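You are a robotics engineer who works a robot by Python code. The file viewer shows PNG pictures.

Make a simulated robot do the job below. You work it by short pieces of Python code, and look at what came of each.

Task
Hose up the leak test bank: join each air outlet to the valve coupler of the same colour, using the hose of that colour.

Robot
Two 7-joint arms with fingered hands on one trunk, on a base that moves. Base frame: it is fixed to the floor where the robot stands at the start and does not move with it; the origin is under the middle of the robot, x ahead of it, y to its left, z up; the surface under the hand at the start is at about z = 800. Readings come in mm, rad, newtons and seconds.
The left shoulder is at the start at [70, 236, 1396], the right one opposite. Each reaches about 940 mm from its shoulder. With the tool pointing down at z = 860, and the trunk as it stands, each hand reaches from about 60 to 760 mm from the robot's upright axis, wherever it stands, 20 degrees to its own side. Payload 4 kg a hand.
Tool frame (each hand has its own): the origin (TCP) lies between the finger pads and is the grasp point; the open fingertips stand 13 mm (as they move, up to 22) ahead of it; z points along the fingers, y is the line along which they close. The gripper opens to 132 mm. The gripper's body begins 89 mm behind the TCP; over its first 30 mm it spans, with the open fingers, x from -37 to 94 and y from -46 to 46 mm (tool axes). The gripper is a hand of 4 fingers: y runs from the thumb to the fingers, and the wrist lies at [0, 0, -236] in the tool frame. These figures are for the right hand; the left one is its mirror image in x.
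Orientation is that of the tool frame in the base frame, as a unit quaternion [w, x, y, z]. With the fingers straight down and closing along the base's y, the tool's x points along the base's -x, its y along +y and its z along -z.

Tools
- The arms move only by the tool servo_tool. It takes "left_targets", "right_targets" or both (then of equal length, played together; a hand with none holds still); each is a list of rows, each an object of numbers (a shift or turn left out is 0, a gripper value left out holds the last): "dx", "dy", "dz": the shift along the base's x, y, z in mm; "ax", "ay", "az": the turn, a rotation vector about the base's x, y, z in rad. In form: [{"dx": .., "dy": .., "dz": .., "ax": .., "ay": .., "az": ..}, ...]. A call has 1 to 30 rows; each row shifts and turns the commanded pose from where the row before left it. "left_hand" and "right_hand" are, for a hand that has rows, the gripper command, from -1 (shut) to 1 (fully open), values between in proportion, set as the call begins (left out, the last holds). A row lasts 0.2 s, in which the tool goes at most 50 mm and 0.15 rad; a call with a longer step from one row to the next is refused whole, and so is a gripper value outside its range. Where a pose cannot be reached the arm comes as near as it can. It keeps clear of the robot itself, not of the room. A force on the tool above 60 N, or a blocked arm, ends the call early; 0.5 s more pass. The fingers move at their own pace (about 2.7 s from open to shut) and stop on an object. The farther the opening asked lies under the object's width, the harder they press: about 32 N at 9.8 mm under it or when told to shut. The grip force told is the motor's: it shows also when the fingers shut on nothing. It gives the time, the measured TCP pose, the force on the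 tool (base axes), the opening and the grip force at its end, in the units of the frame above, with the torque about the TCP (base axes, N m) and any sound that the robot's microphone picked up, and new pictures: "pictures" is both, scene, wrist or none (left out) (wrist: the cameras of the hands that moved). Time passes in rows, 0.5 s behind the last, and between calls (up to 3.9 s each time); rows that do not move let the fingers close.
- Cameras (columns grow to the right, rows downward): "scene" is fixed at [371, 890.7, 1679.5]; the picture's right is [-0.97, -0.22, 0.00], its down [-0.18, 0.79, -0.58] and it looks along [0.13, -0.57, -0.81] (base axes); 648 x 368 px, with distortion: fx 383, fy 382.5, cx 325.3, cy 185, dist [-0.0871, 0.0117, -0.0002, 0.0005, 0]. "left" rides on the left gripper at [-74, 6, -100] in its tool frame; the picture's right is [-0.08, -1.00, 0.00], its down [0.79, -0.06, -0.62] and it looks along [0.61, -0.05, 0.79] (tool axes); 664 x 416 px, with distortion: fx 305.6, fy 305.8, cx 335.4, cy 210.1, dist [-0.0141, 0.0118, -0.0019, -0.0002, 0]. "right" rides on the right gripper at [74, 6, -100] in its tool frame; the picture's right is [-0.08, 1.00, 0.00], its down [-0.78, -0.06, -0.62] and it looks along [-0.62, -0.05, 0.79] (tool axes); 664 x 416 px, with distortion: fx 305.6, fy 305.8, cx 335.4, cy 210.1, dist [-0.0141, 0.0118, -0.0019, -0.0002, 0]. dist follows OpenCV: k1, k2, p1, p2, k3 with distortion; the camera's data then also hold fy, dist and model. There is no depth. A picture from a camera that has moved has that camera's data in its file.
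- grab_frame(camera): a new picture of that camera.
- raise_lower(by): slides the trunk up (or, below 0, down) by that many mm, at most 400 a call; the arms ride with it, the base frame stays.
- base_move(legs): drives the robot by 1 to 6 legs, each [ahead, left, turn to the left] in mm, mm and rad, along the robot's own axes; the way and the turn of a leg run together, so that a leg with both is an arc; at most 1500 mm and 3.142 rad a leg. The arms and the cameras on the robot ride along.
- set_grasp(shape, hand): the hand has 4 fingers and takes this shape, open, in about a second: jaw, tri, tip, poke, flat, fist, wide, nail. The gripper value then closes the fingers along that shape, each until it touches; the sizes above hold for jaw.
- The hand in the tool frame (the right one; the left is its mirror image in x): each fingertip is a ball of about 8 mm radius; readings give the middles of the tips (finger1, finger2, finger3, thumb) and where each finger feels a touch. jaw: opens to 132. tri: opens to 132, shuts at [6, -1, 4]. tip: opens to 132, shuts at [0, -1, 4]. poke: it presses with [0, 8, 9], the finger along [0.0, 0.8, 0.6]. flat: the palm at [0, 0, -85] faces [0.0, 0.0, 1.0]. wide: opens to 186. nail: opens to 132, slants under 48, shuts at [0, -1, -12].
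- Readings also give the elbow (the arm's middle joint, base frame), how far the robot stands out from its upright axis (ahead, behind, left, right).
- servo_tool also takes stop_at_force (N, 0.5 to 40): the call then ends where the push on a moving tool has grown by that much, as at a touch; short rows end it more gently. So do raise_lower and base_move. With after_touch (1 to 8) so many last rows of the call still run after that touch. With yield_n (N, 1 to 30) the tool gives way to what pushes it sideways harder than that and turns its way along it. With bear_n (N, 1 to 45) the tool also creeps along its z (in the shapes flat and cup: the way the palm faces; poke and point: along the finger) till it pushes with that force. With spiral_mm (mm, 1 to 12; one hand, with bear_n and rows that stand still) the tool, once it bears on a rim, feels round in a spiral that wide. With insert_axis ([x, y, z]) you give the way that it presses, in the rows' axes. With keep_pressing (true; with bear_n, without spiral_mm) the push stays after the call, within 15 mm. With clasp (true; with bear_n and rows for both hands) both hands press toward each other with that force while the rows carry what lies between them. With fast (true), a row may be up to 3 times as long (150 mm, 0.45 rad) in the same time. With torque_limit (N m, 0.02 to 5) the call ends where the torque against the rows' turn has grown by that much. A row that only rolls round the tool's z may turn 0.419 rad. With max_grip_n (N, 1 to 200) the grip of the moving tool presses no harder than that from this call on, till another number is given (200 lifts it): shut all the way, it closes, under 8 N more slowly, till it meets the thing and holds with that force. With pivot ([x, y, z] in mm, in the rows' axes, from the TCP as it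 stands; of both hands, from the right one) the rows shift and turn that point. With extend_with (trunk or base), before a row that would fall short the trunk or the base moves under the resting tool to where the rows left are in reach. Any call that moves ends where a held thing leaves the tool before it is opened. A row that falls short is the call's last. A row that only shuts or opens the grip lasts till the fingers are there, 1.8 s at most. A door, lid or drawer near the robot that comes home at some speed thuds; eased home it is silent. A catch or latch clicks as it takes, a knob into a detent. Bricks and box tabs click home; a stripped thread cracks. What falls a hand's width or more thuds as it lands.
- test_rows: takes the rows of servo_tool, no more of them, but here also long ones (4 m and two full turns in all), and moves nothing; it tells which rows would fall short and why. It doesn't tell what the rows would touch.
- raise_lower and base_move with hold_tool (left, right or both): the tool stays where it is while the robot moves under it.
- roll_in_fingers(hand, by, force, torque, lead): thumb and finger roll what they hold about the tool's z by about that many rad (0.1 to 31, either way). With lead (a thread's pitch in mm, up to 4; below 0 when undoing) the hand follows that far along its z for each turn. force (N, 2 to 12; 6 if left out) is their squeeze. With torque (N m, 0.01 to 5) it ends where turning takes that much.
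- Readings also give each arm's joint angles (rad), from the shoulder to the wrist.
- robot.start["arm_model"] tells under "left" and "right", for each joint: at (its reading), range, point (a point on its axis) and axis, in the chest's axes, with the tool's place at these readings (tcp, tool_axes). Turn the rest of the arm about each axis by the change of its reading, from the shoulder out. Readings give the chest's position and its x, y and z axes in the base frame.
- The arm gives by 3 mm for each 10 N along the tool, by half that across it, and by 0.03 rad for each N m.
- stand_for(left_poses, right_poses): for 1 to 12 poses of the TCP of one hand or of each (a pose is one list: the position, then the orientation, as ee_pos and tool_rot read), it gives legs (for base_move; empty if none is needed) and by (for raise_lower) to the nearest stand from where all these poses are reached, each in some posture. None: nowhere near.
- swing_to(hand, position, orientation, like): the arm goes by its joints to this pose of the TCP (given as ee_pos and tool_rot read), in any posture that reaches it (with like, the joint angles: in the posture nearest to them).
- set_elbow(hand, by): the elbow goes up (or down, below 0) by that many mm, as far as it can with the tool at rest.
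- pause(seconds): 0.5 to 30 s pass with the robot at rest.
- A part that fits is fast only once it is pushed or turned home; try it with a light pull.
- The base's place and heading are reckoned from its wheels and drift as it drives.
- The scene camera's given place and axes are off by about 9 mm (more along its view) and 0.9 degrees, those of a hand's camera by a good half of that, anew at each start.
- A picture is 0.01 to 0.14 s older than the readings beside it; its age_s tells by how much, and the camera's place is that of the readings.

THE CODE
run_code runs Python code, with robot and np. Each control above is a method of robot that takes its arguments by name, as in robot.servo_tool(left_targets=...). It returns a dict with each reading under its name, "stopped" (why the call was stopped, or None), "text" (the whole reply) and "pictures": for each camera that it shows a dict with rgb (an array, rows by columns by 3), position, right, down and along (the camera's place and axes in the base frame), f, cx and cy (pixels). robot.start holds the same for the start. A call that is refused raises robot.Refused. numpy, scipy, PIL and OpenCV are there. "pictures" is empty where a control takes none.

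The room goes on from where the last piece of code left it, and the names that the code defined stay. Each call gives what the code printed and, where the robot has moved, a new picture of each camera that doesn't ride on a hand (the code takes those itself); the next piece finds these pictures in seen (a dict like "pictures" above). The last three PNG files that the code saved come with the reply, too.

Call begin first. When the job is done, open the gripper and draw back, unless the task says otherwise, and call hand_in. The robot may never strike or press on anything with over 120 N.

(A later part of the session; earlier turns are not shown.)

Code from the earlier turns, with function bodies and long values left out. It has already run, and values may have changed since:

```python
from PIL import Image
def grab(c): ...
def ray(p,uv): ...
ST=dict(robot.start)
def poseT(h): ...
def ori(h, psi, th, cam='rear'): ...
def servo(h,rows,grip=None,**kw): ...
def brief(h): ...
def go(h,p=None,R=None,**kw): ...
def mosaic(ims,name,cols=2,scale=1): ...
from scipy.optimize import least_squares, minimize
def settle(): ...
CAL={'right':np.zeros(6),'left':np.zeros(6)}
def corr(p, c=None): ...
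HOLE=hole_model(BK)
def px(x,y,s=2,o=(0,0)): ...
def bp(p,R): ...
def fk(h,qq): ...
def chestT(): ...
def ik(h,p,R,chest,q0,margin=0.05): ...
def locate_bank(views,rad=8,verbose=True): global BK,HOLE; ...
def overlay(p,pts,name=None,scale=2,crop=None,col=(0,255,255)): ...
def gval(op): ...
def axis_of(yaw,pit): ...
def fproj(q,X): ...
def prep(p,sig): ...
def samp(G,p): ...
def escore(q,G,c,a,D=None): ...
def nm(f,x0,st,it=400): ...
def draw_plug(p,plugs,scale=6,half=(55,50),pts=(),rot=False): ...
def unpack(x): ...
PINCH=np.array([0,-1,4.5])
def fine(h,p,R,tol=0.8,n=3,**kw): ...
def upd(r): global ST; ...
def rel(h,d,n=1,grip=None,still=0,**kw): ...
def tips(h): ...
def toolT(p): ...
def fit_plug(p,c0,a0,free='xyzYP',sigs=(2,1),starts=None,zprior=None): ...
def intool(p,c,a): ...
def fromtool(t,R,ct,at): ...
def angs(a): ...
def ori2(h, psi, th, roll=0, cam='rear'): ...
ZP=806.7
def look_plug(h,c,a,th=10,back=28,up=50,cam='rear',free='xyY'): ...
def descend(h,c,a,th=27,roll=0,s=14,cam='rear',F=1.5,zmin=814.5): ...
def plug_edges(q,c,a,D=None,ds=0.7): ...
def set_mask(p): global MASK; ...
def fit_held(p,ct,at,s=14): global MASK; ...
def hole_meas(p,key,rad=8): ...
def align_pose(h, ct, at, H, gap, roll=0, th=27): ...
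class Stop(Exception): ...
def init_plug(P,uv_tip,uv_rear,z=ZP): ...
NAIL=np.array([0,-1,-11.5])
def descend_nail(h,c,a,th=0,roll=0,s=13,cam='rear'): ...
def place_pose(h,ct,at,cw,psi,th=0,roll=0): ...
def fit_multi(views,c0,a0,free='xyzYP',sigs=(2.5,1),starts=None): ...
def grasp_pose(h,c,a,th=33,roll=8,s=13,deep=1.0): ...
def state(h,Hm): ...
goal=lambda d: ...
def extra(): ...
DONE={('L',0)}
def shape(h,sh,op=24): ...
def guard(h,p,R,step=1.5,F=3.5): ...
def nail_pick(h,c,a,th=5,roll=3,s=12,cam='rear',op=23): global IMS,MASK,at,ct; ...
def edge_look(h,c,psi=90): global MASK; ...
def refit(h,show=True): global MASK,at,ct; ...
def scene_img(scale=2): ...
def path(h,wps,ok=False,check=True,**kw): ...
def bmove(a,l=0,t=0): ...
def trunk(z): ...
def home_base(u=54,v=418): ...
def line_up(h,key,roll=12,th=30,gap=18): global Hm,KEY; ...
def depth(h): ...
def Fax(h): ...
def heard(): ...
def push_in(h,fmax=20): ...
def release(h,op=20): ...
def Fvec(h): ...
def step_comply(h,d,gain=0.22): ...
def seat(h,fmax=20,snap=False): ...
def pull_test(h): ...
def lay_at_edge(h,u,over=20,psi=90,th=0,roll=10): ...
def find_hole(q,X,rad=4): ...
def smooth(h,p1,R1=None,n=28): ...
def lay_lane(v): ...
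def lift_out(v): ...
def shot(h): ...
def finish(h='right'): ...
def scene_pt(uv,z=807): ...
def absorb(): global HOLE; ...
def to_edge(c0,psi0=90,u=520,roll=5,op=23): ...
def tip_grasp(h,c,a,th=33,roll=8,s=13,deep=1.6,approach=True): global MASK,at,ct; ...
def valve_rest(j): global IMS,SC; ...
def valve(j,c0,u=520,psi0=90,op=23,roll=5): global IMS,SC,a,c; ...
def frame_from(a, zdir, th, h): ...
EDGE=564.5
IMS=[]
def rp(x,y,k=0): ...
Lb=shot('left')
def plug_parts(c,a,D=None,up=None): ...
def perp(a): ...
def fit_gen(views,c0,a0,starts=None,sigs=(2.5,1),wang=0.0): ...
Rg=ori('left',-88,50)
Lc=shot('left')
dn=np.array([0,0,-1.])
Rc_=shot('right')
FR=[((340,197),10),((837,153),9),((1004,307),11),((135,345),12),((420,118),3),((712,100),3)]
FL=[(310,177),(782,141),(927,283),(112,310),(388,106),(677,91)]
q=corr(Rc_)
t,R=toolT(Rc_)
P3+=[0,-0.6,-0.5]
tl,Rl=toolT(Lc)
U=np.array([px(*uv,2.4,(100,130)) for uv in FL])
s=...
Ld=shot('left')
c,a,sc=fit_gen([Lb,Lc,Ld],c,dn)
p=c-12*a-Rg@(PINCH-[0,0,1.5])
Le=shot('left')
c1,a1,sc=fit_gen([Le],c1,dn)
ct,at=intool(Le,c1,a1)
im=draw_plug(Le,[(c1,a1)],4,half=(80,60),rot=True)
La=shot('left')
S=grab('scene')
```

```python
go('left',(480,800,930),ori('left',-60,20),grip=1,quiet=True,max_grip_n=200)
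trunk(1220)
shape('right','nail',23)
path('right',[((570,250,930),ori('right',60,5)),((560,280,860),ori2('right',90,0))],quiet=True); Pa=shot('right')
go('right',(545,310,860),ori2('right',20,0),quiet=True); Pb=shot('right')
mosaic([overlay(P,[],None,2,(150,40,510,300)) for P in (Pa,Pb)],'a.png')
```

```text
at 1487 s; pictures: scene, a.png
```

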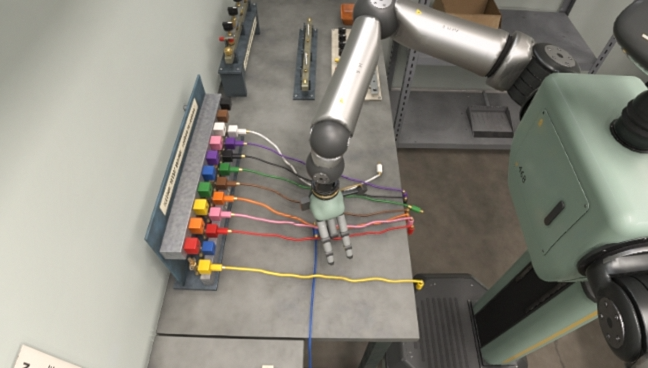

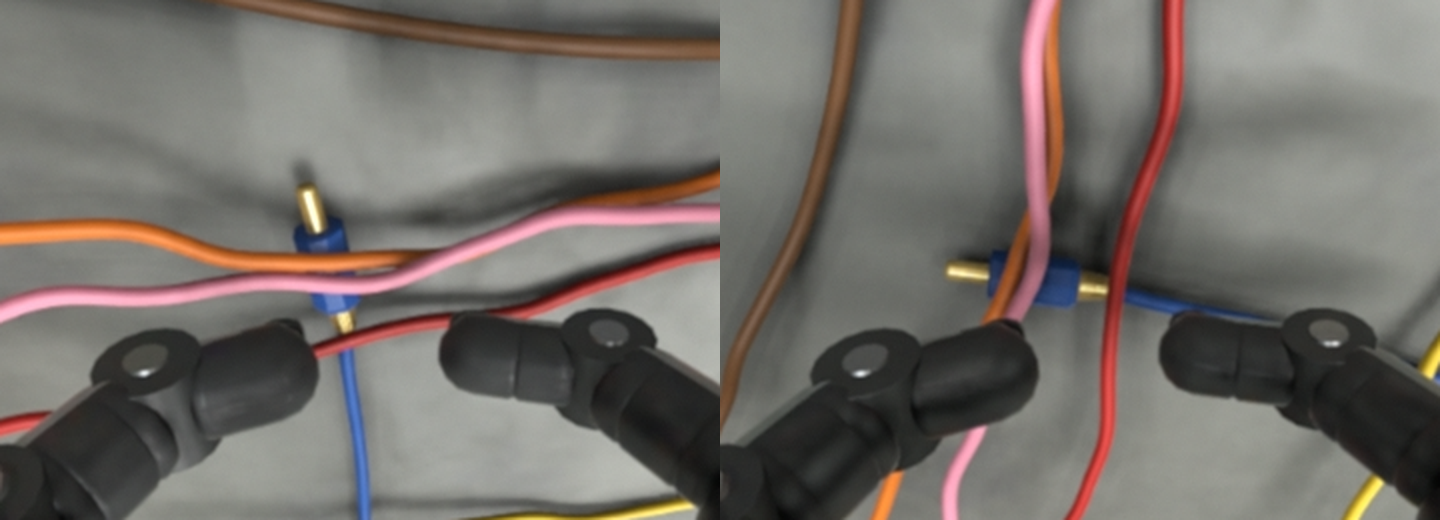

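```python
c,a=init_plug(Pb,px(227,270,2,(150,40)),px(388,290,2,(150,40))); c,a,s=fit_multi([Pa,Pb],c,a,'xyY'); print(c,angs(a),s)
cT,aT=c,a
psi=angs(a)[0]; R=ori2('right',psi,0,6,'front'); print(R.round(2))
servo('right',[{}]*3,gval(26))
def npos(s,z): 
    x=cT-s*aT; x[2]=z; return x-R@NAIL
path('right',[(npos(-22,850),R)],quiet=True); fine('right',npos(-22,822),R); guard('right',npos(-22,812),R,F=3.5); print(poseT('right')[0]+R@NAIL,tips('right'))
G=shot('right'); I=[overlay(G,[cT],None,2,(150,40,510,330))]
guard('right',npos(10,812),R,step=3,F=3.5); print(poseT('right')[0]+R@NAIL,tips('right'),ST['stopped'])
G=shot('right'); I.append(overlay(G,[cT],None,2,(150,40,510,330))); mosaic(I,'a.png')
```

```text
[574.8 285.5 806.7] [-82.7   0. ] 2.5186466137001693
[[ 0.1 -1.  -0.1]
 [-1.  -0.1 -0. ]
 [ 0.   0.1 -1. ]]
[577.7 262.9 812.9] tips [0.3, 20.4, -10.6] [-0.4, -23.5, -12.1] touch None
[578.1 280.1 812.1] tips [0.3, 20.4, -10.6] [-0.9, -22.0, -12.8] touch None stopped in row 8 (right hand): the force on the tool changed by as much as was asked; the commanded pose now lies on the row's line, as far along as the tool got
at 1497 s; pictures: scene, a.png
```

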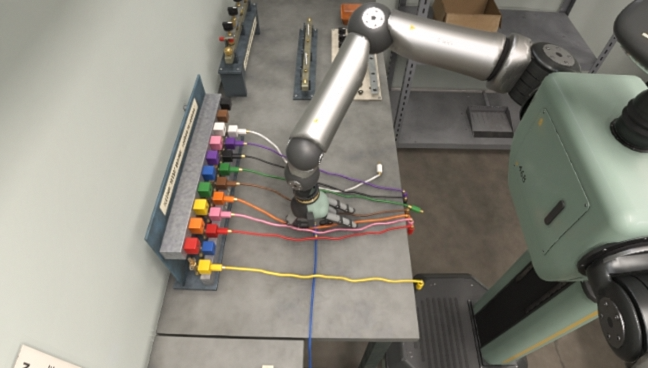

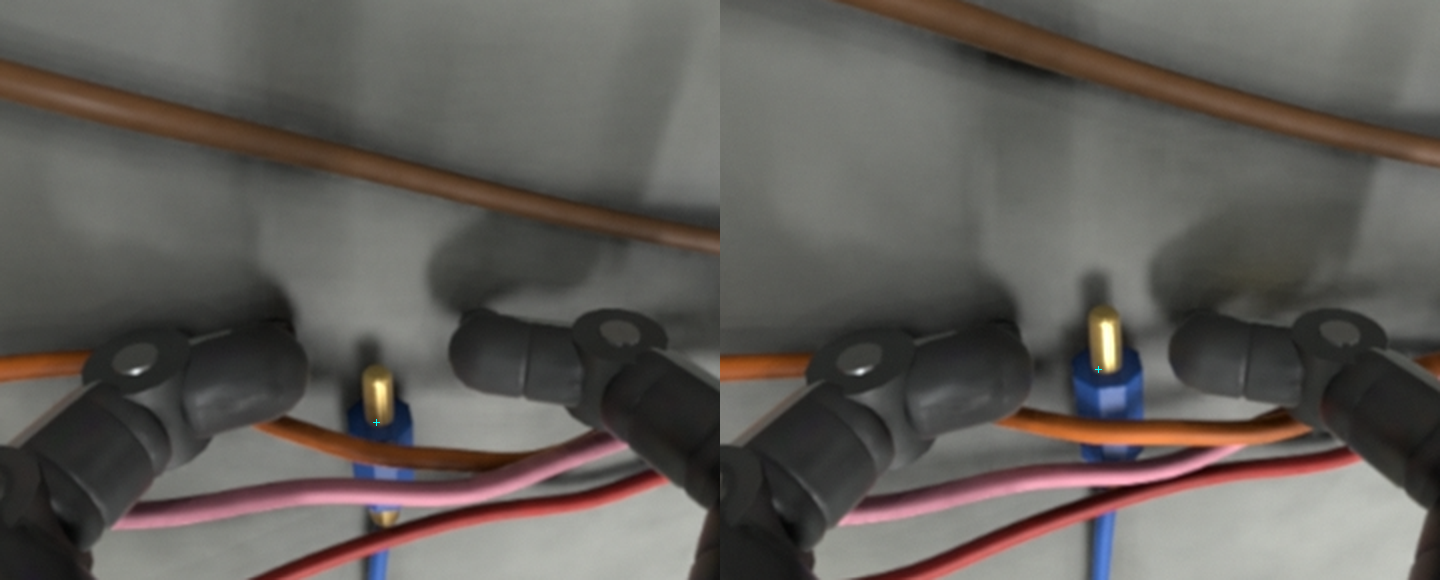

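```python
print(Fvec('right'))
r=guard('right',npos(10,812.5),R,step=1.5,F=6); print(poseT('right')[0]+R@NAIL,tips('right'),ST['stopped'],Fvec('right'))
G=shot('right'); Image.fromarray(overlay(G,[cT],None,3,(150,80,510,330))).save('a.png')
```

```text
[ 2.8 -0.9  1.4]
[572.5 294.1 811. ] tips [0.3, 20.4, -10.6] [-0.9, -22.0, -12.8] touch None None [ 3.3 -1.4  2.5]
at 1501 s; pictures: scene, a.png
```

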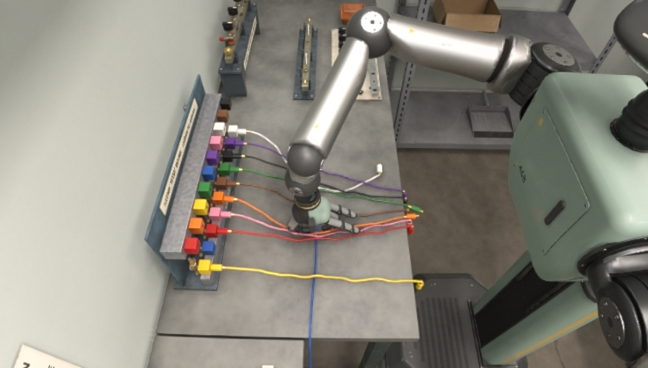

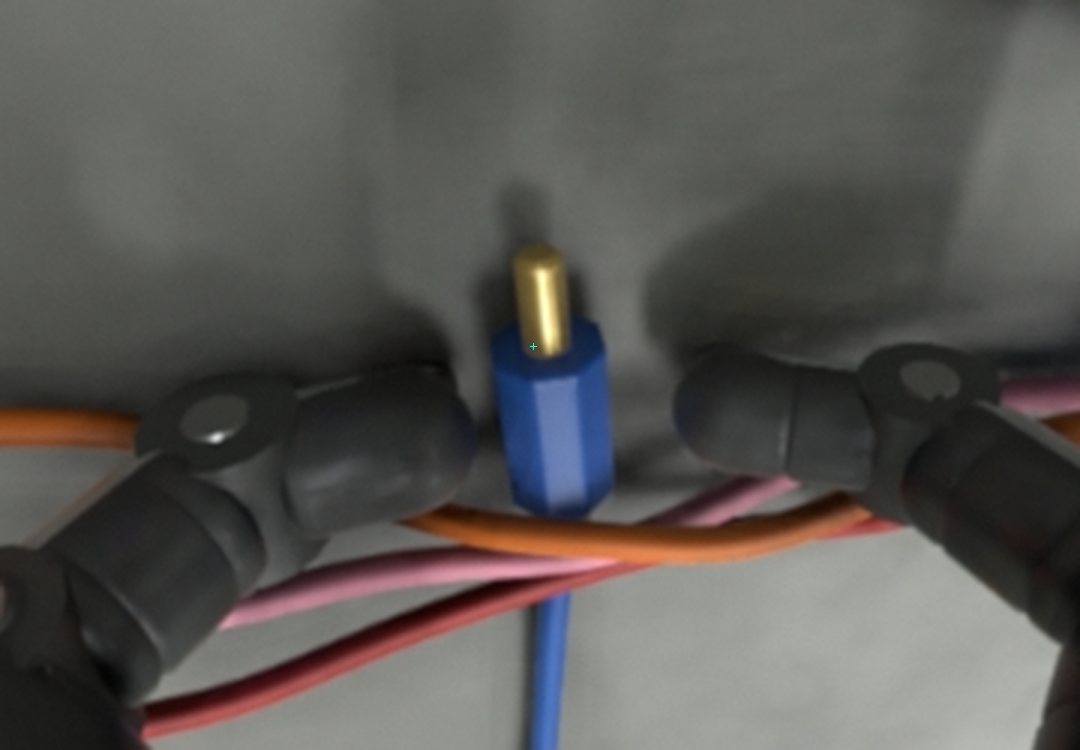

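```python
rel('right',(1.5,0,-0.5),1,still=1)
servo('right',[{}]*7,gval(5),max_grip_n=5); print(brief('right')[:75],tips('right'))
rel('right',(0,-4,10),3,still=1); servo('right',[{}]*3,-1,max_grip_n=15); print(brief('right')[:75],tips('right'))
G=shot('right'); Image.fromarray(overlay(G,[],None,2.2,(120,60,540,330))).save('a.png')
```

```text
right p=[570.3 294.2 799.4] F=[-1.6 -1.5  1.7] open=9.0 gf=5.0 q=[1.72, 0.3 tips [-0.3, 11.0, -9.7] [0.0, -15.7, -13.5] touch [None, [0.4, 5.3, -10.5], None, [-0.7, -9.6, -11.2]]
right p=[570.4 291.3 808.5] F=[-0.7 -0.   0.5] open=6.5 gf=14.5 q=[1.74, 0. tips [-0.4, 10.4, -10.0] [0.2, -14.9, -12.9] touch [None, [0.0, 6.1, -8.1], None, [-0.2, -7.8, -11.0]]
at 1507 s; pictures: scene, a.png
```

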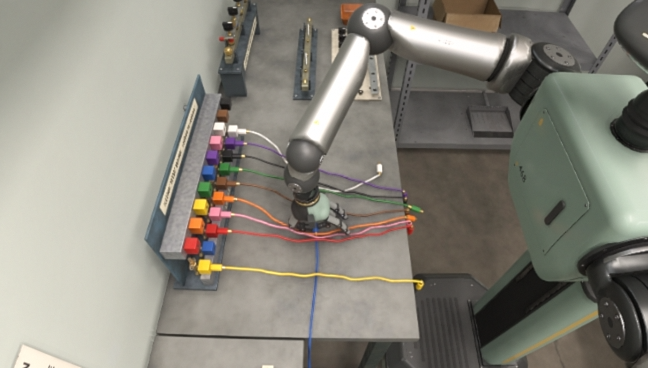

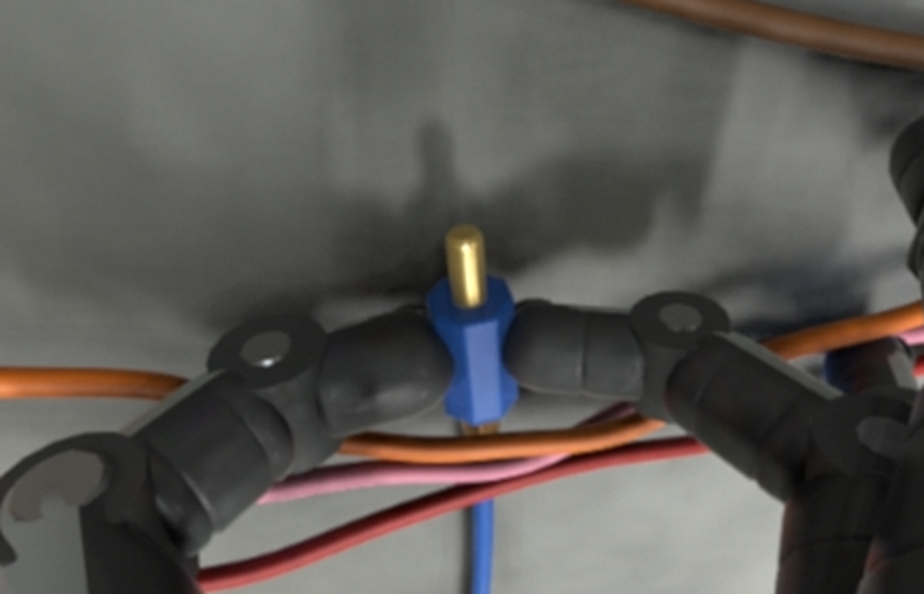

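```python
t,R0=poseT('right'); R=ori2('right',-88,0,14,'front')
go('right',t+[0,-15,12],R,step=6,stop_at_force=4,quiet=True)
SC=[]
for v in (150,70):
    go('right',(560,v,823),R,step=10,stop_at_force=4); SC.append(scene_img(1.6)); print(tips('right'))
mosaic(SC,'b.png',2,1)
```

```text
right p=[560.7 149.9 822.8] F=[-0.3  1.3 -1. ] open=5.8 gf=14.9 q=[1.77, 0.57, -2.22, 1.52, -1.2, 0.38, -0.71] stop=None err=0.7 0.004
tips [0.2, 10.3, -11.2] [-0.2, -15.4, -11.5] touch [None, [-1.0, 5.4, -6.8], None, [-0.5, -8.5, -7.8]]
right p=[561.8  70.2 823.9] F=[-0.2  0.6 -0.4] open=5.8 gf=14.5 q=[1.8, 0.69, -2.29, 1.46, -1.21, 0.39, -0.9] stop=None err=2.0 0.005
tips [0.2, 10.3, -11.2] [-0.2, -15.4, -11.5] touch [None, [-0.9, 4.7, -6.3], None, [-1.1, -7.1, -8.4]]
at 1517 s; pictures: scene, b.png
```

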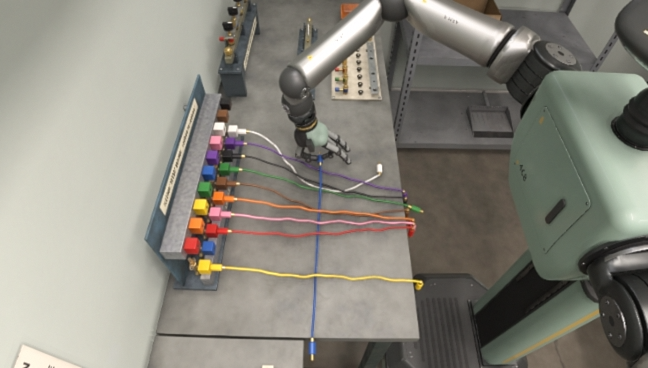

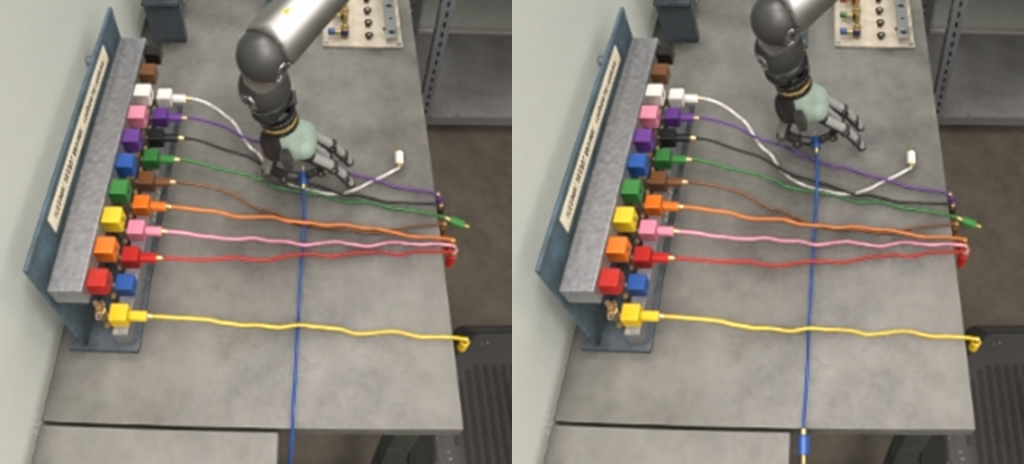

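```python
SC=[]
for v in (-30,-135):
    go('right',(556,v,823),R,step=10,stop_at_force=4); SC.append(scene_img(1.6)); print(tips('right'))
mosaic(SC,'b.png',2,1)
```

```text
right p=[559.5  62.9 824.4] F=[-0.5  0.2  0.2] open=5.8 gf=15.3 q=[1.8, 0.7, -2.3, 1.46, -1.21, 0.39, -0.92] stop=stopped in row 2 (right hand): the force on the tool changed by as much as was asked; the commanded pose now lies on the row's line, as far along as the tool got err=92.9 0.005

Traceback (most recent call last):
  File "code88", line 4, in <module>
    go('right',(556,v,823),R,step=10,stop_at_force=4); SC.append(scene_img(1.6)); print(tips('right'))
    ~~^^^^^^^^^^^^^^^^^^^^^^^^^^^^^^^^^^^^^^^^^^^^^^^
  File "code4", line 46, in go
    def go(h,p=None,R=None,**kw): return path(h,[(p,R)],**kw)
                                         ~~~~^^^^^^^^^^^^^^^^
  File "code46", line 11, in path
    if r['stopped'] and not ok: raise Stop(r['stopped'])
                                ^^^^^^^^^^^^^^^^^^^^^^^^
Stop: stopped in row 2 (right hand): the force on the tool changed by as much as was asked; the commanded pose now lies on the row's line, as far along as the tool got
at 1519 s; pictures: scene
```

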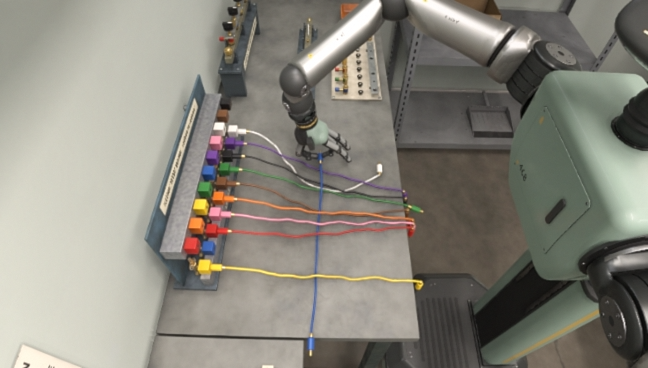

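```python
t,_=poseT('right'); SC=[]
r=go('right',t+[0,6,80],R,step=8,stop_at_force=4,ok=True); SC.append(scene_img(1.6))
for i in range(3):
    r=go('right',poseT('right')[0]+[0,-15,8],R,step=4,stop_at_force=4,ok=True); print(tips('right'))
    if r['stopped']: break
SC.append(scene_img(1.6)); mosaic(SC,'b.png',2,1)
```

```text
right p=[559.2  71.8 902.5] F=[ 0.2  0.1 -0.8] open=5.8 gf=14.9 q=[1.95, 0.73, -2.25, 1.53, -1.36, 0.45, -0.91] stop=None err=3.5 0.007
right p=[562.1  56.4 911.5] F=[-0.4 -0.   0.6] open=5.8 gf=15.3 q=[1.97, 0.75, -2.26, 1.52, -1.37, 0.46, -0.96] stop=None err=3.1 0.008
tips [0.2, 10.3, -11.2] [-0.2, -15.4, -11.5] touch [None, [0.1, 5.4, -6.4], None, [-1.1, -8.3, -8.4]]
right p=[560.5  41.6 918.3] F=[-0.2  0.6 -0.8] open=5.8 gf=14.8 q=[1.99, 0.76, -2.28, 1.5, -1.4, 0.46, -1.0] stop=None err=1.9 0.007
tips [0.2, 10.3, -11.2] [-0.2, -15.4, -11.5] touch [None, [0.2, 4.8, -6.0], None, [-0.8, -8.1, -8.3]]
right p=[559.8  26.6 926.7] F=[-0.  -0.2 -0.4] open=5.8 gf=15.0 q=[2.01, 0.77, -2.31, 1.48, -1.4, 0.48, -1.04] stop=None err=0.8 0.007
tips [0.2, 10.3, -11.2] [-0.2, -15.4, -11.5] touch [None, [0.5, 5.2, -5.8], None, [-0.7, -8.0, -7.5]]
at 1529 s; pictures: scene, b.png
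```

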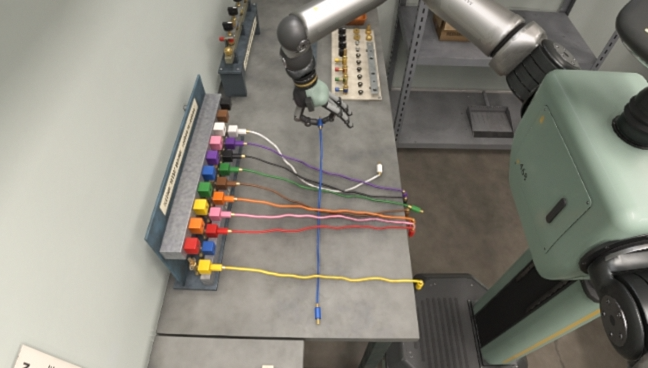

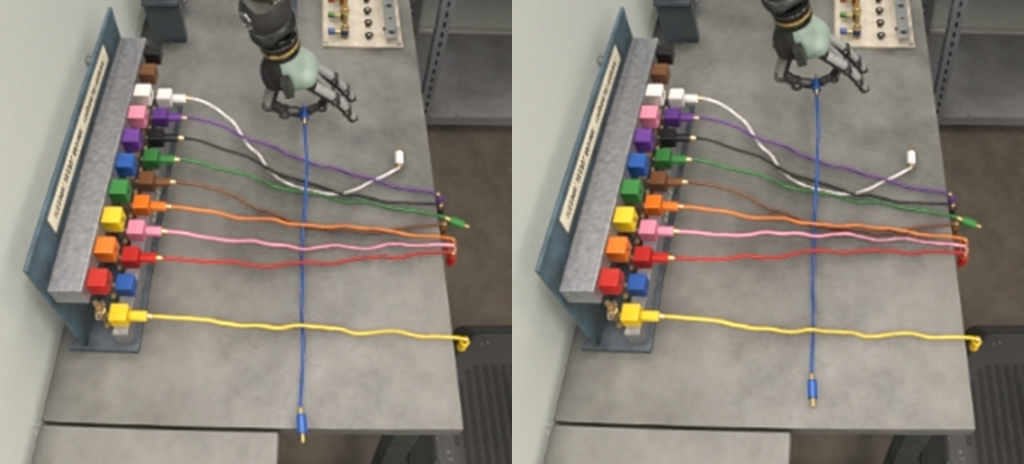

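```python
SC=[]
for v,z in ((-70,850),(-135,825)):
    go('right',(552,v,z),R,step=10,stop_at_force=4); SC.append(scene_img(1.6))
mosaic(SC,'b.png',2,1); print(tips('right'))
```

```text
right p=[551.5 -70.2 851.3] F=[ 0.3  1.1 -0.4] open=5.8 gf=14.8 q=[1.87, 0.85, -2.4, 1.28, -1.28, 0.44, -1.26] stop=None err=1.4 0.003
right p=[ 552.4 -134.9  825. ] F=[ 0.1 -0.2  0.1] open=5.8 gf=15.1 q=[1.77, 0.84, -2.44, 1.04, -1.25, 0.5, -1.45] stop=None err=0.4 0.006
tips [0.2, 10.3, -11.2] [-0.2, -15.4, -11.5] touch [None, [-0.9, 4.7, -5.8], None, [-0.4, -8.0, -7.9]]
at 1538 s; pictures: scene, b.png
```

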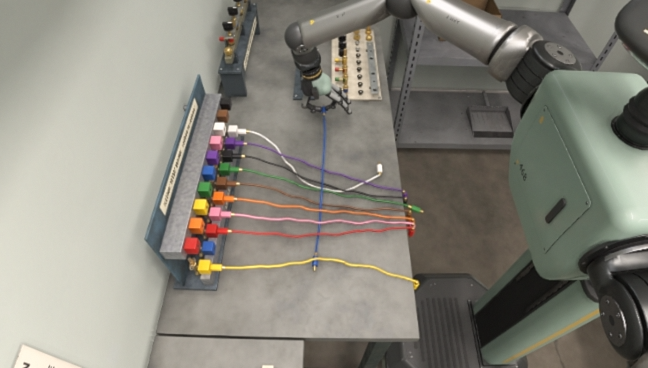

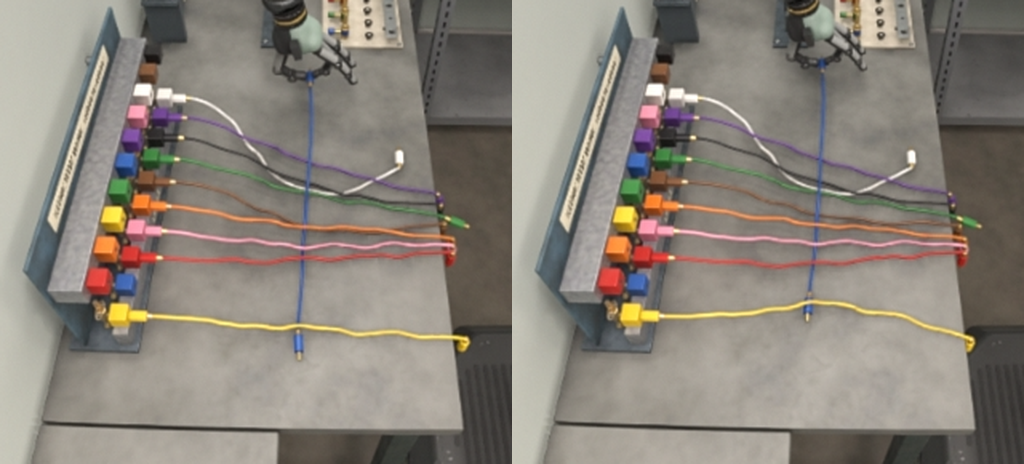

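```python
SC=[]
for v,z in ((-140,900),(-160,925)):
    go('right',(548,v,z),ori2('right',-80,0,14,'front'),step=8,stop_at_force=4); SC.append(overlay(grab('scene'),[],None,3,(230,170,440,310)))
mosaic(SC,'b.png',2,1); print(tips('right'))
```

```text
right p=[ 549.2 -139.3  899.6] F=[-0.1  0.5 -0.5] open=5.8 gf=14.6 q=[1.96, 0.86, -2.48, 1.12, -1.39, 0.48, -1.62] stop=None err=1.4 0.008
right p=[ 547.3 -161.6  924.5] F=[-0.4  0.4 -0.3] open=5.8 gf=15.4 q=[2.0, 0.87, -2.51, 1.07, -1.43, 0.51, -1.71] stop=None err=1.8 0.008
tips [0.2, 10.3, -11.2] [-0.2, -15.4, -11.5] touch [None, [0.6, 5.6, -5.8], None, [-0.8, -7.6, -8.2]]
at 1547 s; pictures: scene, b.png
```

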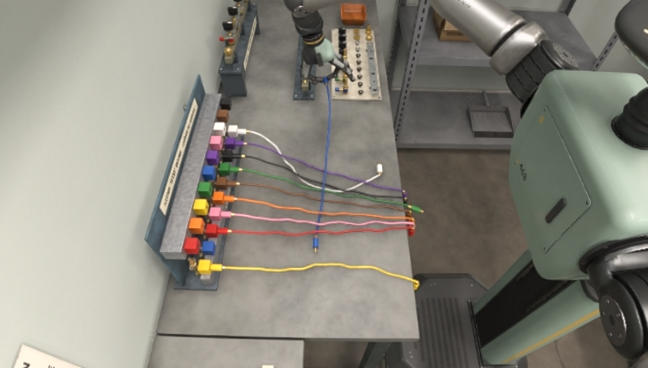

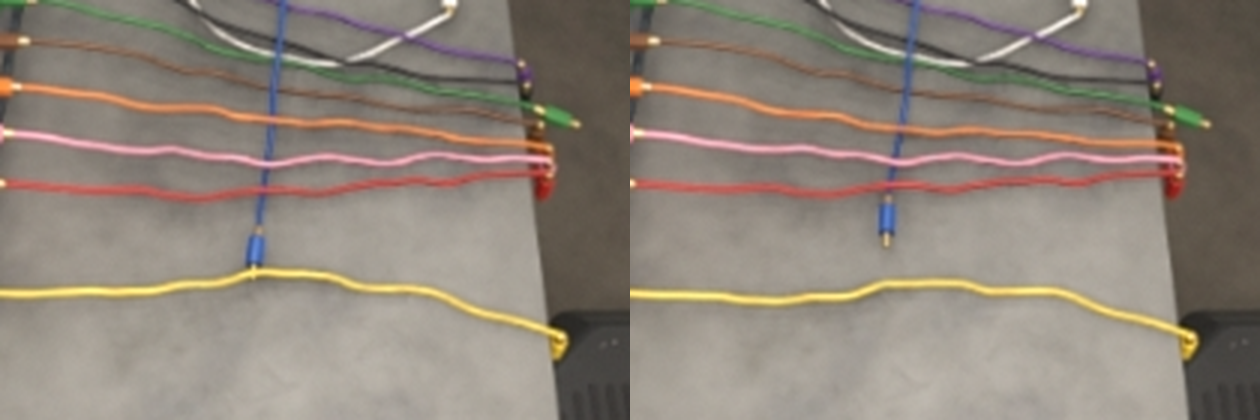

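```python
go('right',(550,-128,840),ori2('right',-86,0,12,'front'),step=10,quiet=True)
guard('right',np.array([550,-128,803.]),poseT('right')[1],step=2,F=3.5); print(poseT('right')[0])
servo('right',[{}]*5,gval(26)); rel('right',(0,0,60),3)
go('right',(560,100,930),ori('right',80,5),quiet=True); go('right',(565,300,900),ori('right',88,5),quiet=True)
print(scene_pt((316,243)))
SC=[]
try:
    nail_pick('right',np.array([574,346,ZP]),axis_of(np.radians(88),0),th=4,roll=5,s=10)
    t,R=poseT('right'); path('right',[(t+[0,15,25],ori2('right',90,0,10)),((520,EDGE-10,t[2]+25),None)],step=15,quiet=True)
    c=lay_at_edge('right',520,over=19.5); c,a=edge_look('right',c); tip_grasp('right',c,a,th=36,deep=2.0)
finally:
    mosaic(IMS,'a.png',4,0.7)
```

```text
[ 550.9 -129.5  803.9]
[581.5 343.  807. ]
plug [583.5 339.6 806.7] [79.6  0. ] 1.82
pinch at [583.1 330.3 812.9] tips [-0.3, 18.5, -10.4] [0.5, -21.7, -11.4] touch None
Traceback (most recent call last):
  File "code92", line 9, in <module>
    nail_pick('right',np.array([574,346,ZP]),axis_of(np.radians(88),0),th=4,roll=5,s=10)
    ~~~~~~~~~^^^^^^^^^^^^^^^^^^^^^^^^^^^^^^^^^^^^^^^^^^^^^^^^^^^^^^^^^^^^^^^^^^^^^^^^^^^
  File "code40", line 20, in nail_pick
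    if z>812.5: raise Stop('too high')
                ^^^^^^^^^^^^^^^^^^^^^^
Stop: too high
at 1572 s; pictures: scene, a.png
```

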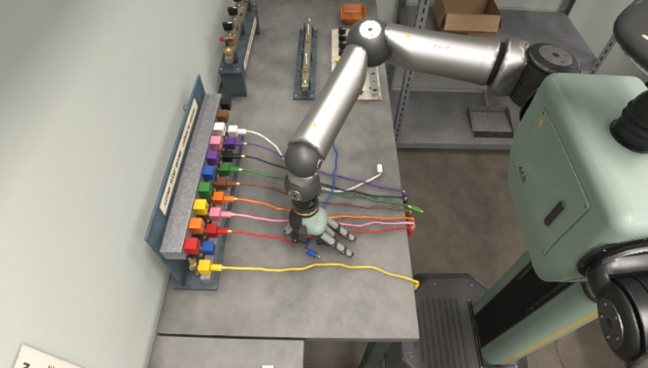

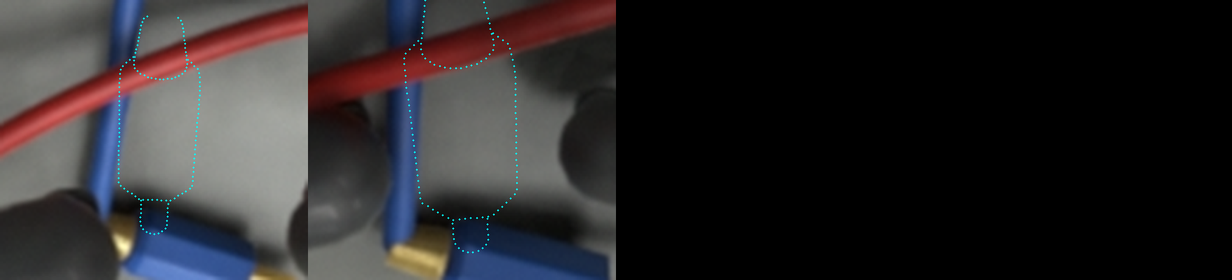

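```python
_look_plug=look_plug
def look_plug(h,c,a,**kw):
    P,c,a=_look_plug(h,c,a,**kw); s=escore(corr(P),prep(P,1),c,a)
    if s<2.6: IMS.append(overlay(P,[c],None,1)); raise Stop('poor fit %.2f'%s)
    return P,c,a
rel('right',(0,0,55),3); P=shot('right'); Image.fromarray(overlay(P,[],None,2,(130,0,560,300))).save('a.png')
```

```text
at 1574 s; pictures: scene, a.png
```

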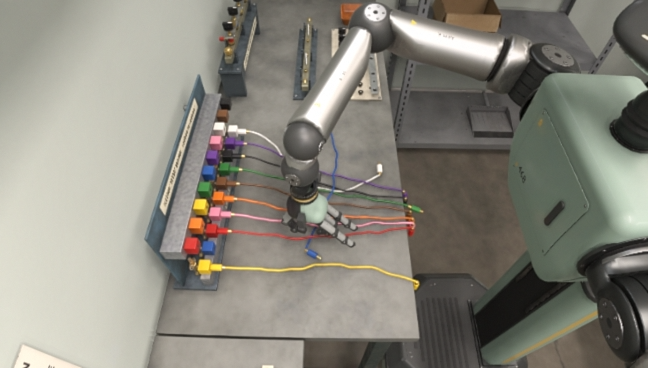

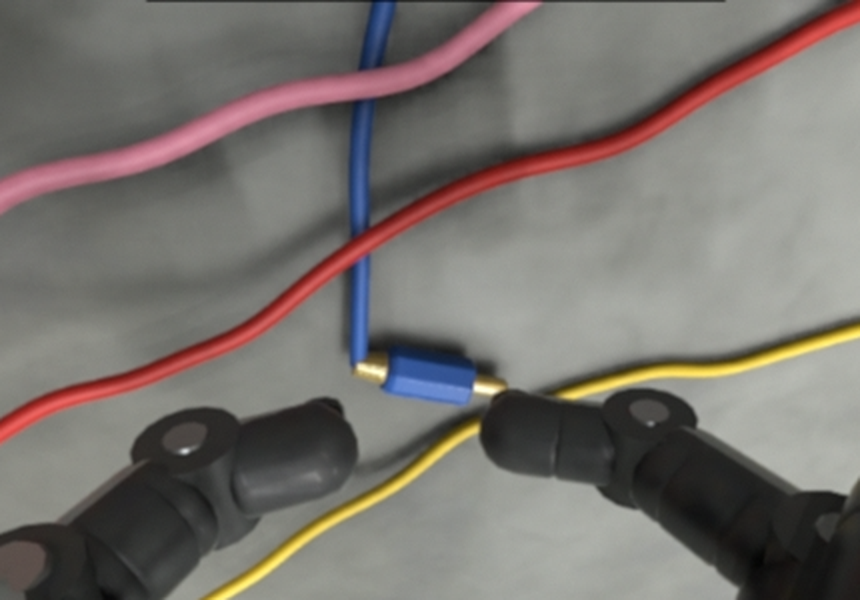

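```python
c,a=init_plug(P,px(508,388,2,(130,0)),px(355,368,2,(130,0))); c,a,s=fit_plug(P,c,a,'xyY'); print(c,angs(a),s)
SC=[]
try:
    go('right',(580,340,860),ori2('right',angs(a)[0],2),quiet=True)
    nail_pick('right',c,a,th=1,roll=3,s=12,op=21)
    t,R=poseT('right'); path('right',[(t+[0,10,22],ori2('right',130,0,10)),((540,440,t[2]+25),ori2('right',90,0,10)),((520,EDGE-10,t[2]+25),None)],step=15,quiet=True)
    c=lay_at_edge('right',520,over=19.5); c,a=edge_look('right',c); tip_grasp('right',c,a,th=35,deep=2.0)
finally:
    mosaic(IMS,'a.png',4,0.7)
```

```text
[569.  369.2 806.7] [150.   0.] 3.233105385235906
plug [568.9 369.7 806.7] [149.3   0. ] 3.73
pinch at [579.5 363.4 809.6] tips [-0.1, 17.7, -11.1] [-0.4, -19.6, -11.5] touch [None, None, None, [-0.5, -20.8, -4.0]]
open 8.8 gf 15.0 tips [-0.4, 10.7, -11.2] [-0.1, -14.0, -13.0] touch [None, [0.1, 5.5, -12.4], None, [0.2, -8.1, -13.0]]
held [568.7 369.7 824.7] [149.1   1.7] 3.37 [-0.5 -0.3  1.3  0.   1.7]
laid at [520.2 584.4 811.5] [90.1  0.2] None
plug [518.2 583.  807. ] [92.6  0. ] 3.96
edge plug [517.9 583.3 805.8] [92.3 -2. ] 3.81
pre-grasp off [ 0.6 -0.4  0.9] 3.62 [ 0.  -0.1  0.8  0.   0.7] tips [0.4, 19.3, 5.0] [-0.5, -21.4, 2.9] touch [None, None, None, [7.0, -22.2, 4.3]]
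open 8.7 gf 24.6 tips [0.5, 9.7, 3.4] [0.6, -15.1, 4.3] touch [None, [0.3, 4.5, 4.1], None, [1.1, -10.0, 4.2]]
Traceback (most recent call last):
  File "code94", line 8, in <module>
    c=lay_at_edge('right',520,over=19.5); c,a=edge_look('right',c); tip_grasp('right',c,a,th=35,deep=2.0)
                                                                    ~~~~~~~~~^^^^^^^^^^^^^^^^^^^^^^^^^^^^
  File "code61", line 19, in tip_grasp
    if not 9<ST[h+'_opening']<15: raise Stop('bad grip')
                                  ^^^^^^^^^^^^^^^^^^^^^^
Stop: bad grip
at 1619 s; pictures: scene, a.png
```

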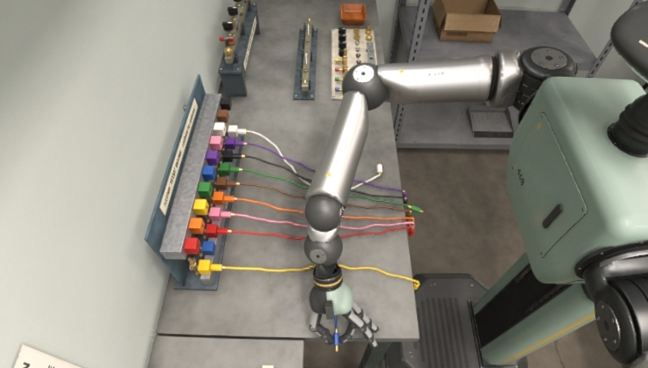

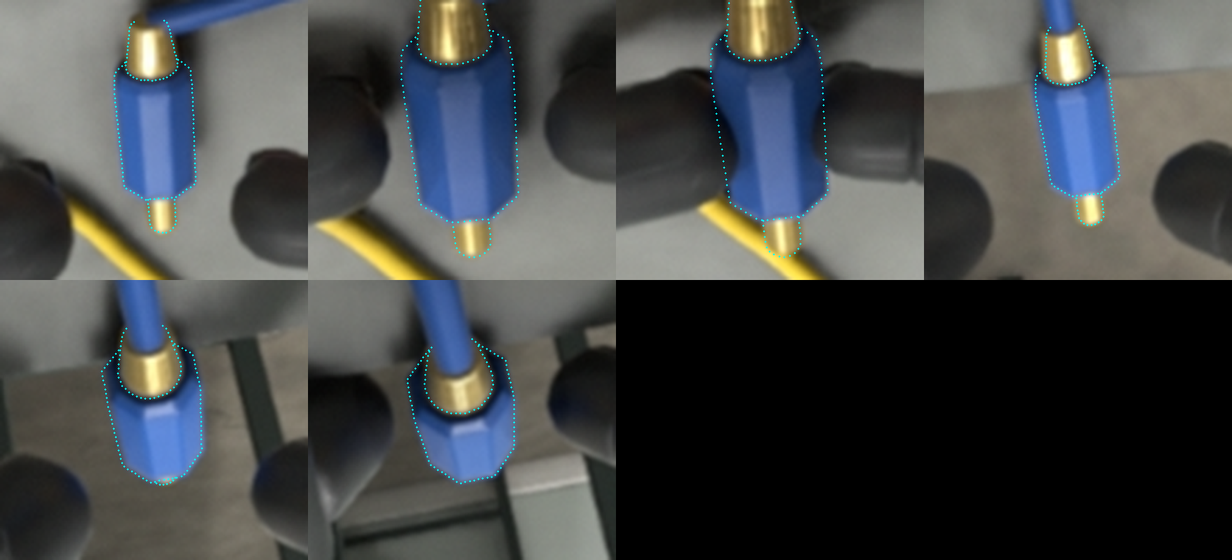

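```python
IMS=[]
try:
    go('right',poseT('right')[0]+[0,0,25],step=8,quiet=True); refit('right')
    path('right',[((540,520,890),ori2('right',75,33,5)),((630,420,900),ori2('right',30,32,8)),((715,HOLE['L',8][1],895),ori2('right',0,30,10))],step=15,astep=0.08,quiet=True)
    refit('right',False); line_up('right',('L',8)); IMS.append(finish()); absorb()
finally:
    mosaic(IMS,'a.png',3,0.7)
go('right',(650,300,1050),ori('right',0,15),quiet=True); print(sorted(DONE))
```

```text
right p=[517.9 566.8 832.5] F=[-0.1 -0.6 -0.8] open=7.7 gf=10.9 q=[1.47, 0.2, -1.8, 1.56, -0.8, 0.17, -0.19] stop=None err=4.4 0.007
held [519.4 582.6 830.1] [90.  -2.7] 3.57 [ 0.1 -1.   2.7 -2.1 -1.1] in tool [-1.7 -2.   2. ] tilt 35.0
held [729.6 374.9 894.6] [-3.1  1. ] 2.59 [-1.2  1.1 -1.4 -1.8  5.9] in tool [ 0.  -0.9  1.7] tilt 28.8
held [758.2 377.8 865.4] [ 1.4 -5.2] 2.35 [ 0.5 -0.4 -0.8  2.1 -5.1] in tool [ 0.5 -1.3  2.7] tilt 34.2
held [780.1 377.1 863.2] [-0.2 -0.2] 2.43 [ 0.1  1.   0.7  0.4 -0.1] in tool [-0.2 -0.3  2.4] tilt 34.5
hole [811.9 379.  862.8] model [811.9 376.3 862.2] tool tilt 36.4
depth -4.8 side [ 0.4 -0.6] F=[-0.5 -0.4  0.4] open 7.9 gf 10.9 stop=None []
spiral depth 12.2 side [-0.1 -1.3] F=[-5.4  0.1 -0.3] open 9.4 gf 24.9 stop=None [] ['the right tool went since the first touch: [5.5, 1.0, -0.5]']
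push 12.4:9,2,2 13.5:10,1,2 12.4:10,1,1 14.6:10,1,0SNAP 15.0:10,1,1 15.3:12,1,1 16.4:16,1,1 16.5:18,1,1
pull -4.8 N, moved -0.9 depth 15.6
released 21.0 tips [0.5, 18.0, 4.3] [0.4, -19.5, 3.2] touch None None
[('L', 0), ('L', 1), ('L', 2), ('L', 3), ('L', 4), ('L', 5), ('L', 6), ('L', 7), ('L', 8), ('L', 9)]
at 1669 s; pictures: scene, a.png
```

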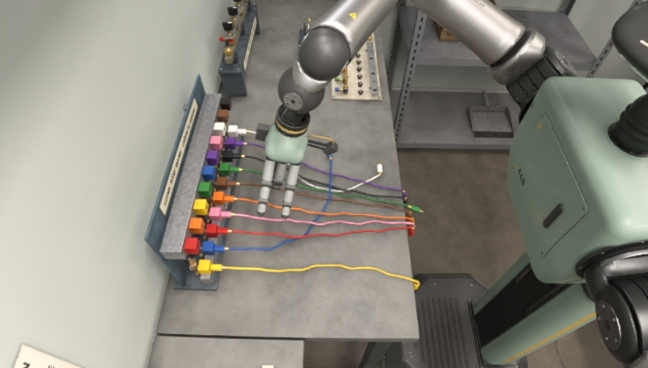

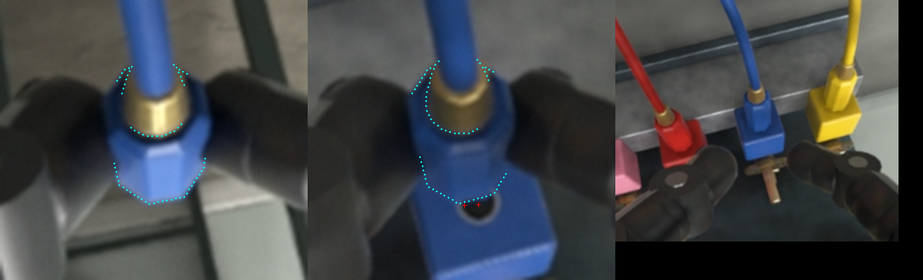

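```python
bmove(-290,40)
Rh=frame_from([0,0,-1],[1,0,0],30,'right')
for cz in (1220,1150,1080):
    cp,cR=chestT(); ch=(np.array([cp[0],cp[1],cz]),cR)
    print(cz,[ (lambda o:(round(o[1]),o[0].round(1).tolist()))(ik('right',p,R,ch,np.array([1.0,0.6,-1.7,2,0,-0.3,q7]),0.08)) for p,R,q7 in [((320,290,775),Rh,-1.5),((250,290,815),Rh,-1.5),((200,260,820),ori('right',0,40),1.5)]])
go('right',(250,260,950),ori('right',0,20),quiet=True); go('right',(215,260,830),ori('right',0,35),quiet=True); Ta=shot('right')
Image.fromarray(overlay(Ta,[],None,2)[::-1,::-1]).save('a.png')
```

```text
1220 [(10, [1.4, 0.6, -2.5, 2.0, 0.5, -1.3, -2.9]), (0, [1.5, 0.5, -2.4, 2.2, -0.9, -1.6, -1.5]), (0, [1.3, 0.9, -1.9, 2.4, -1.1, -1.2, 1.4])]
1150 [(4, [1.7, 0.4, -2.5, 2.1, -0.6, -1.3, -1.8]), (0, [1.5, 0.7, -2.2, 2.4, -0.8, -1.5, -2.0]), (27, [1.7, 0.7, -2.0, 2.4, -1.4, -0.9, 1.8])]
1080 [(0, [1.6, 0.8, -2.1, 2.3, -0.7, -1.3, -2.1]), (25, [0.4, 0.6, -0.6, 2.4, -1.4, -1.6, -2.5]), (49, [1.9, 0.7, -2.0, 2.4, -1.4, -0.5, 1.7])]
at 1675 s; pictures: scene, a.png
```

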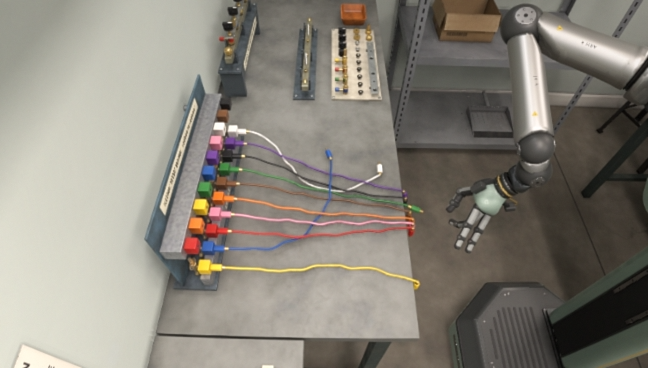

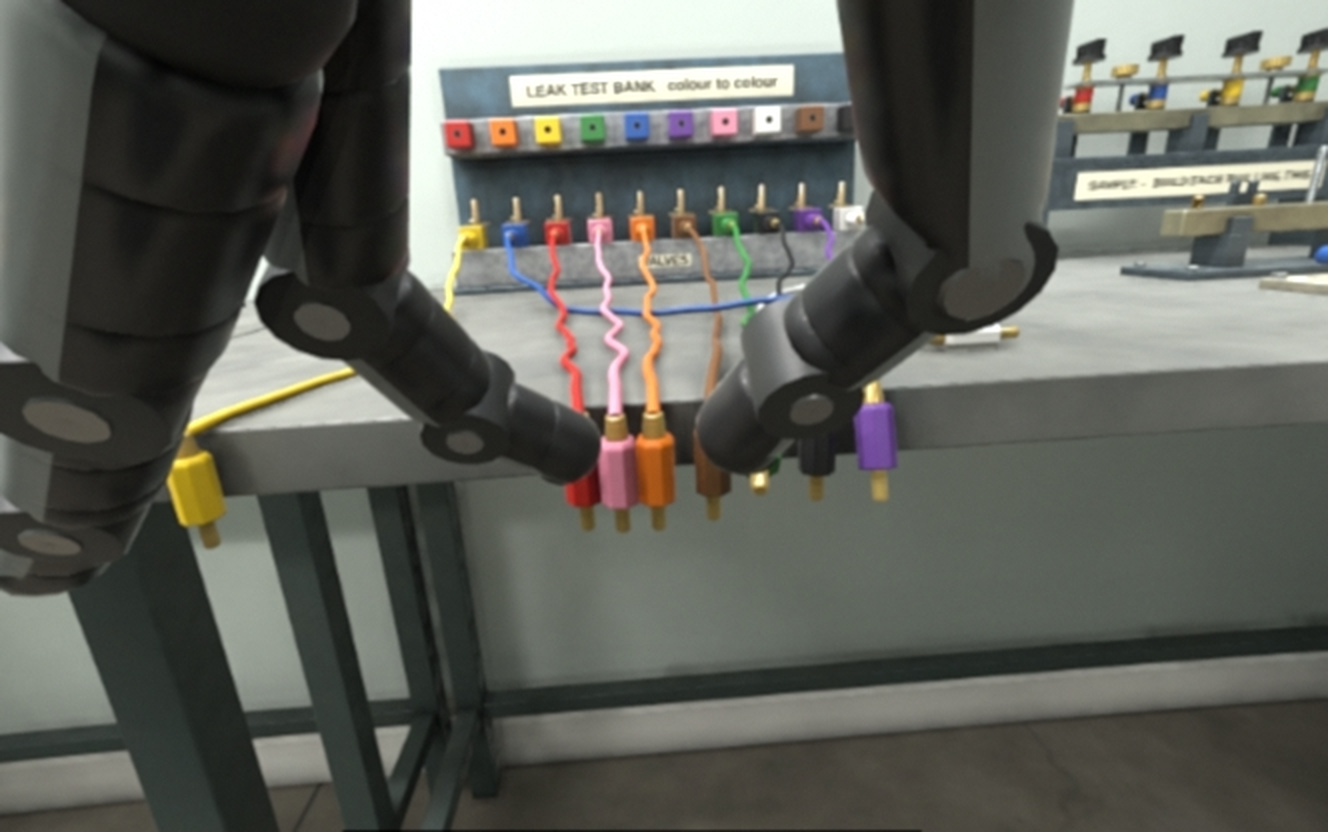

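```python
Rh0=frame_from([0,0,-1],[1,0,0],6,'right')
rng=np.random.default_rng(0)
def ikbest(h,p,R,ch,q0s,m=0.12):
    o=[ik(h,p,R,ch,np.array(q0,float),m) for q0 in q0s]; return min(o,key=lambda x:x[1])
Q0=[[1.0,0.6,-1.7,2,0,-0.5,-1.5],[0.3,0.3,-0.3,1.8,0,-0.3,-1.5],[1.4,0.5,-2.3,2,-0.5,-1.3,-1.8]]
for cu,dv,cz in [(-330,200,1220),(-400,200,1220),(-400,200,1100),(-450,200,1100),(-400,100,1100),(-400,300,1100),(-450,100,1220),(-450,236,1000)]:
    ch=(np.array([cu,290+dv,cz]),np.eye(3)); o=[ikbest('right',p,Rh0,ch,Q0) for p in [(340,290,782),(270,290,790)]]
    print(cu,dv,cz,[(round(x[1]),x[0].round(1).tolist()) for x in o])
print(ST['right_joint angles'])
```

```text
-330 200 1220 [(48, [1.3, 0.1, -2.4, 1.4, -1.3, -1.7, -0.9]), (15, [1.3, 0.2, -2.4, 1.6, -1.3, -1.9, -0.9])]
-400 200 1220 [(16, [1.2, 0.4, -2.4, 1.2, 0.8, -1.0, -2.9]), (46, [1.3, 0.1, -2.4, 1.4, -1.3, -1.7, -0.9])]
-400 200 1100 [(20, [1.5, 0.5, -2.4, 1.6, 0.6, -1.1, -2.9]), (24, [1.6, 0.3, -2.4, 1.8, -1.3, -1.6, -0.9])]
-450 200 1100 [(0, [1.5, 0.5, -2.4, 1.4, 0.6, -1.0, -2.9]), (26, [1.6, 0.6, -2.4, 1.7, 0.6, -1.1, -2.9])]
-400 100 1100 [(4, [1.5, 0.3, -2.4, 1.5, 0.6, -1.2, -2.9]), (3, [1.6, 0.1, -2.4, 1.7, -1.1, -1.5, -1.1])]
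-400 300 1100 [(29, [1.6, 0.8, -2.4, 1.6, 0.6, -0.8, -2.9]), (52, [1.6, 0.4, -2.4, 1.8, -1.3, -1.7, -1.0])]
-450 100 1220 [(0, [1.1, 0.2, -2.3, 0.9, 0.6, -0.9, -2.9]), (15, [1.2, 0.2, -2.4, 1.2, 0.7, -1.2, -2.9])]
-450 236 1000 [(0, [1.7, 0.6, -2.4, 1.6, 0.5, -0.9, -2.8]), (17, [1.8, 0.8, -2.4, 1.9, 0.4, -1.1, -2.9])]
[1.634, 0.759, -2.171, 2.37, -1.075, -0.962, 1.478]
at 1675 s; pictures: none, as the robot has not moved
```

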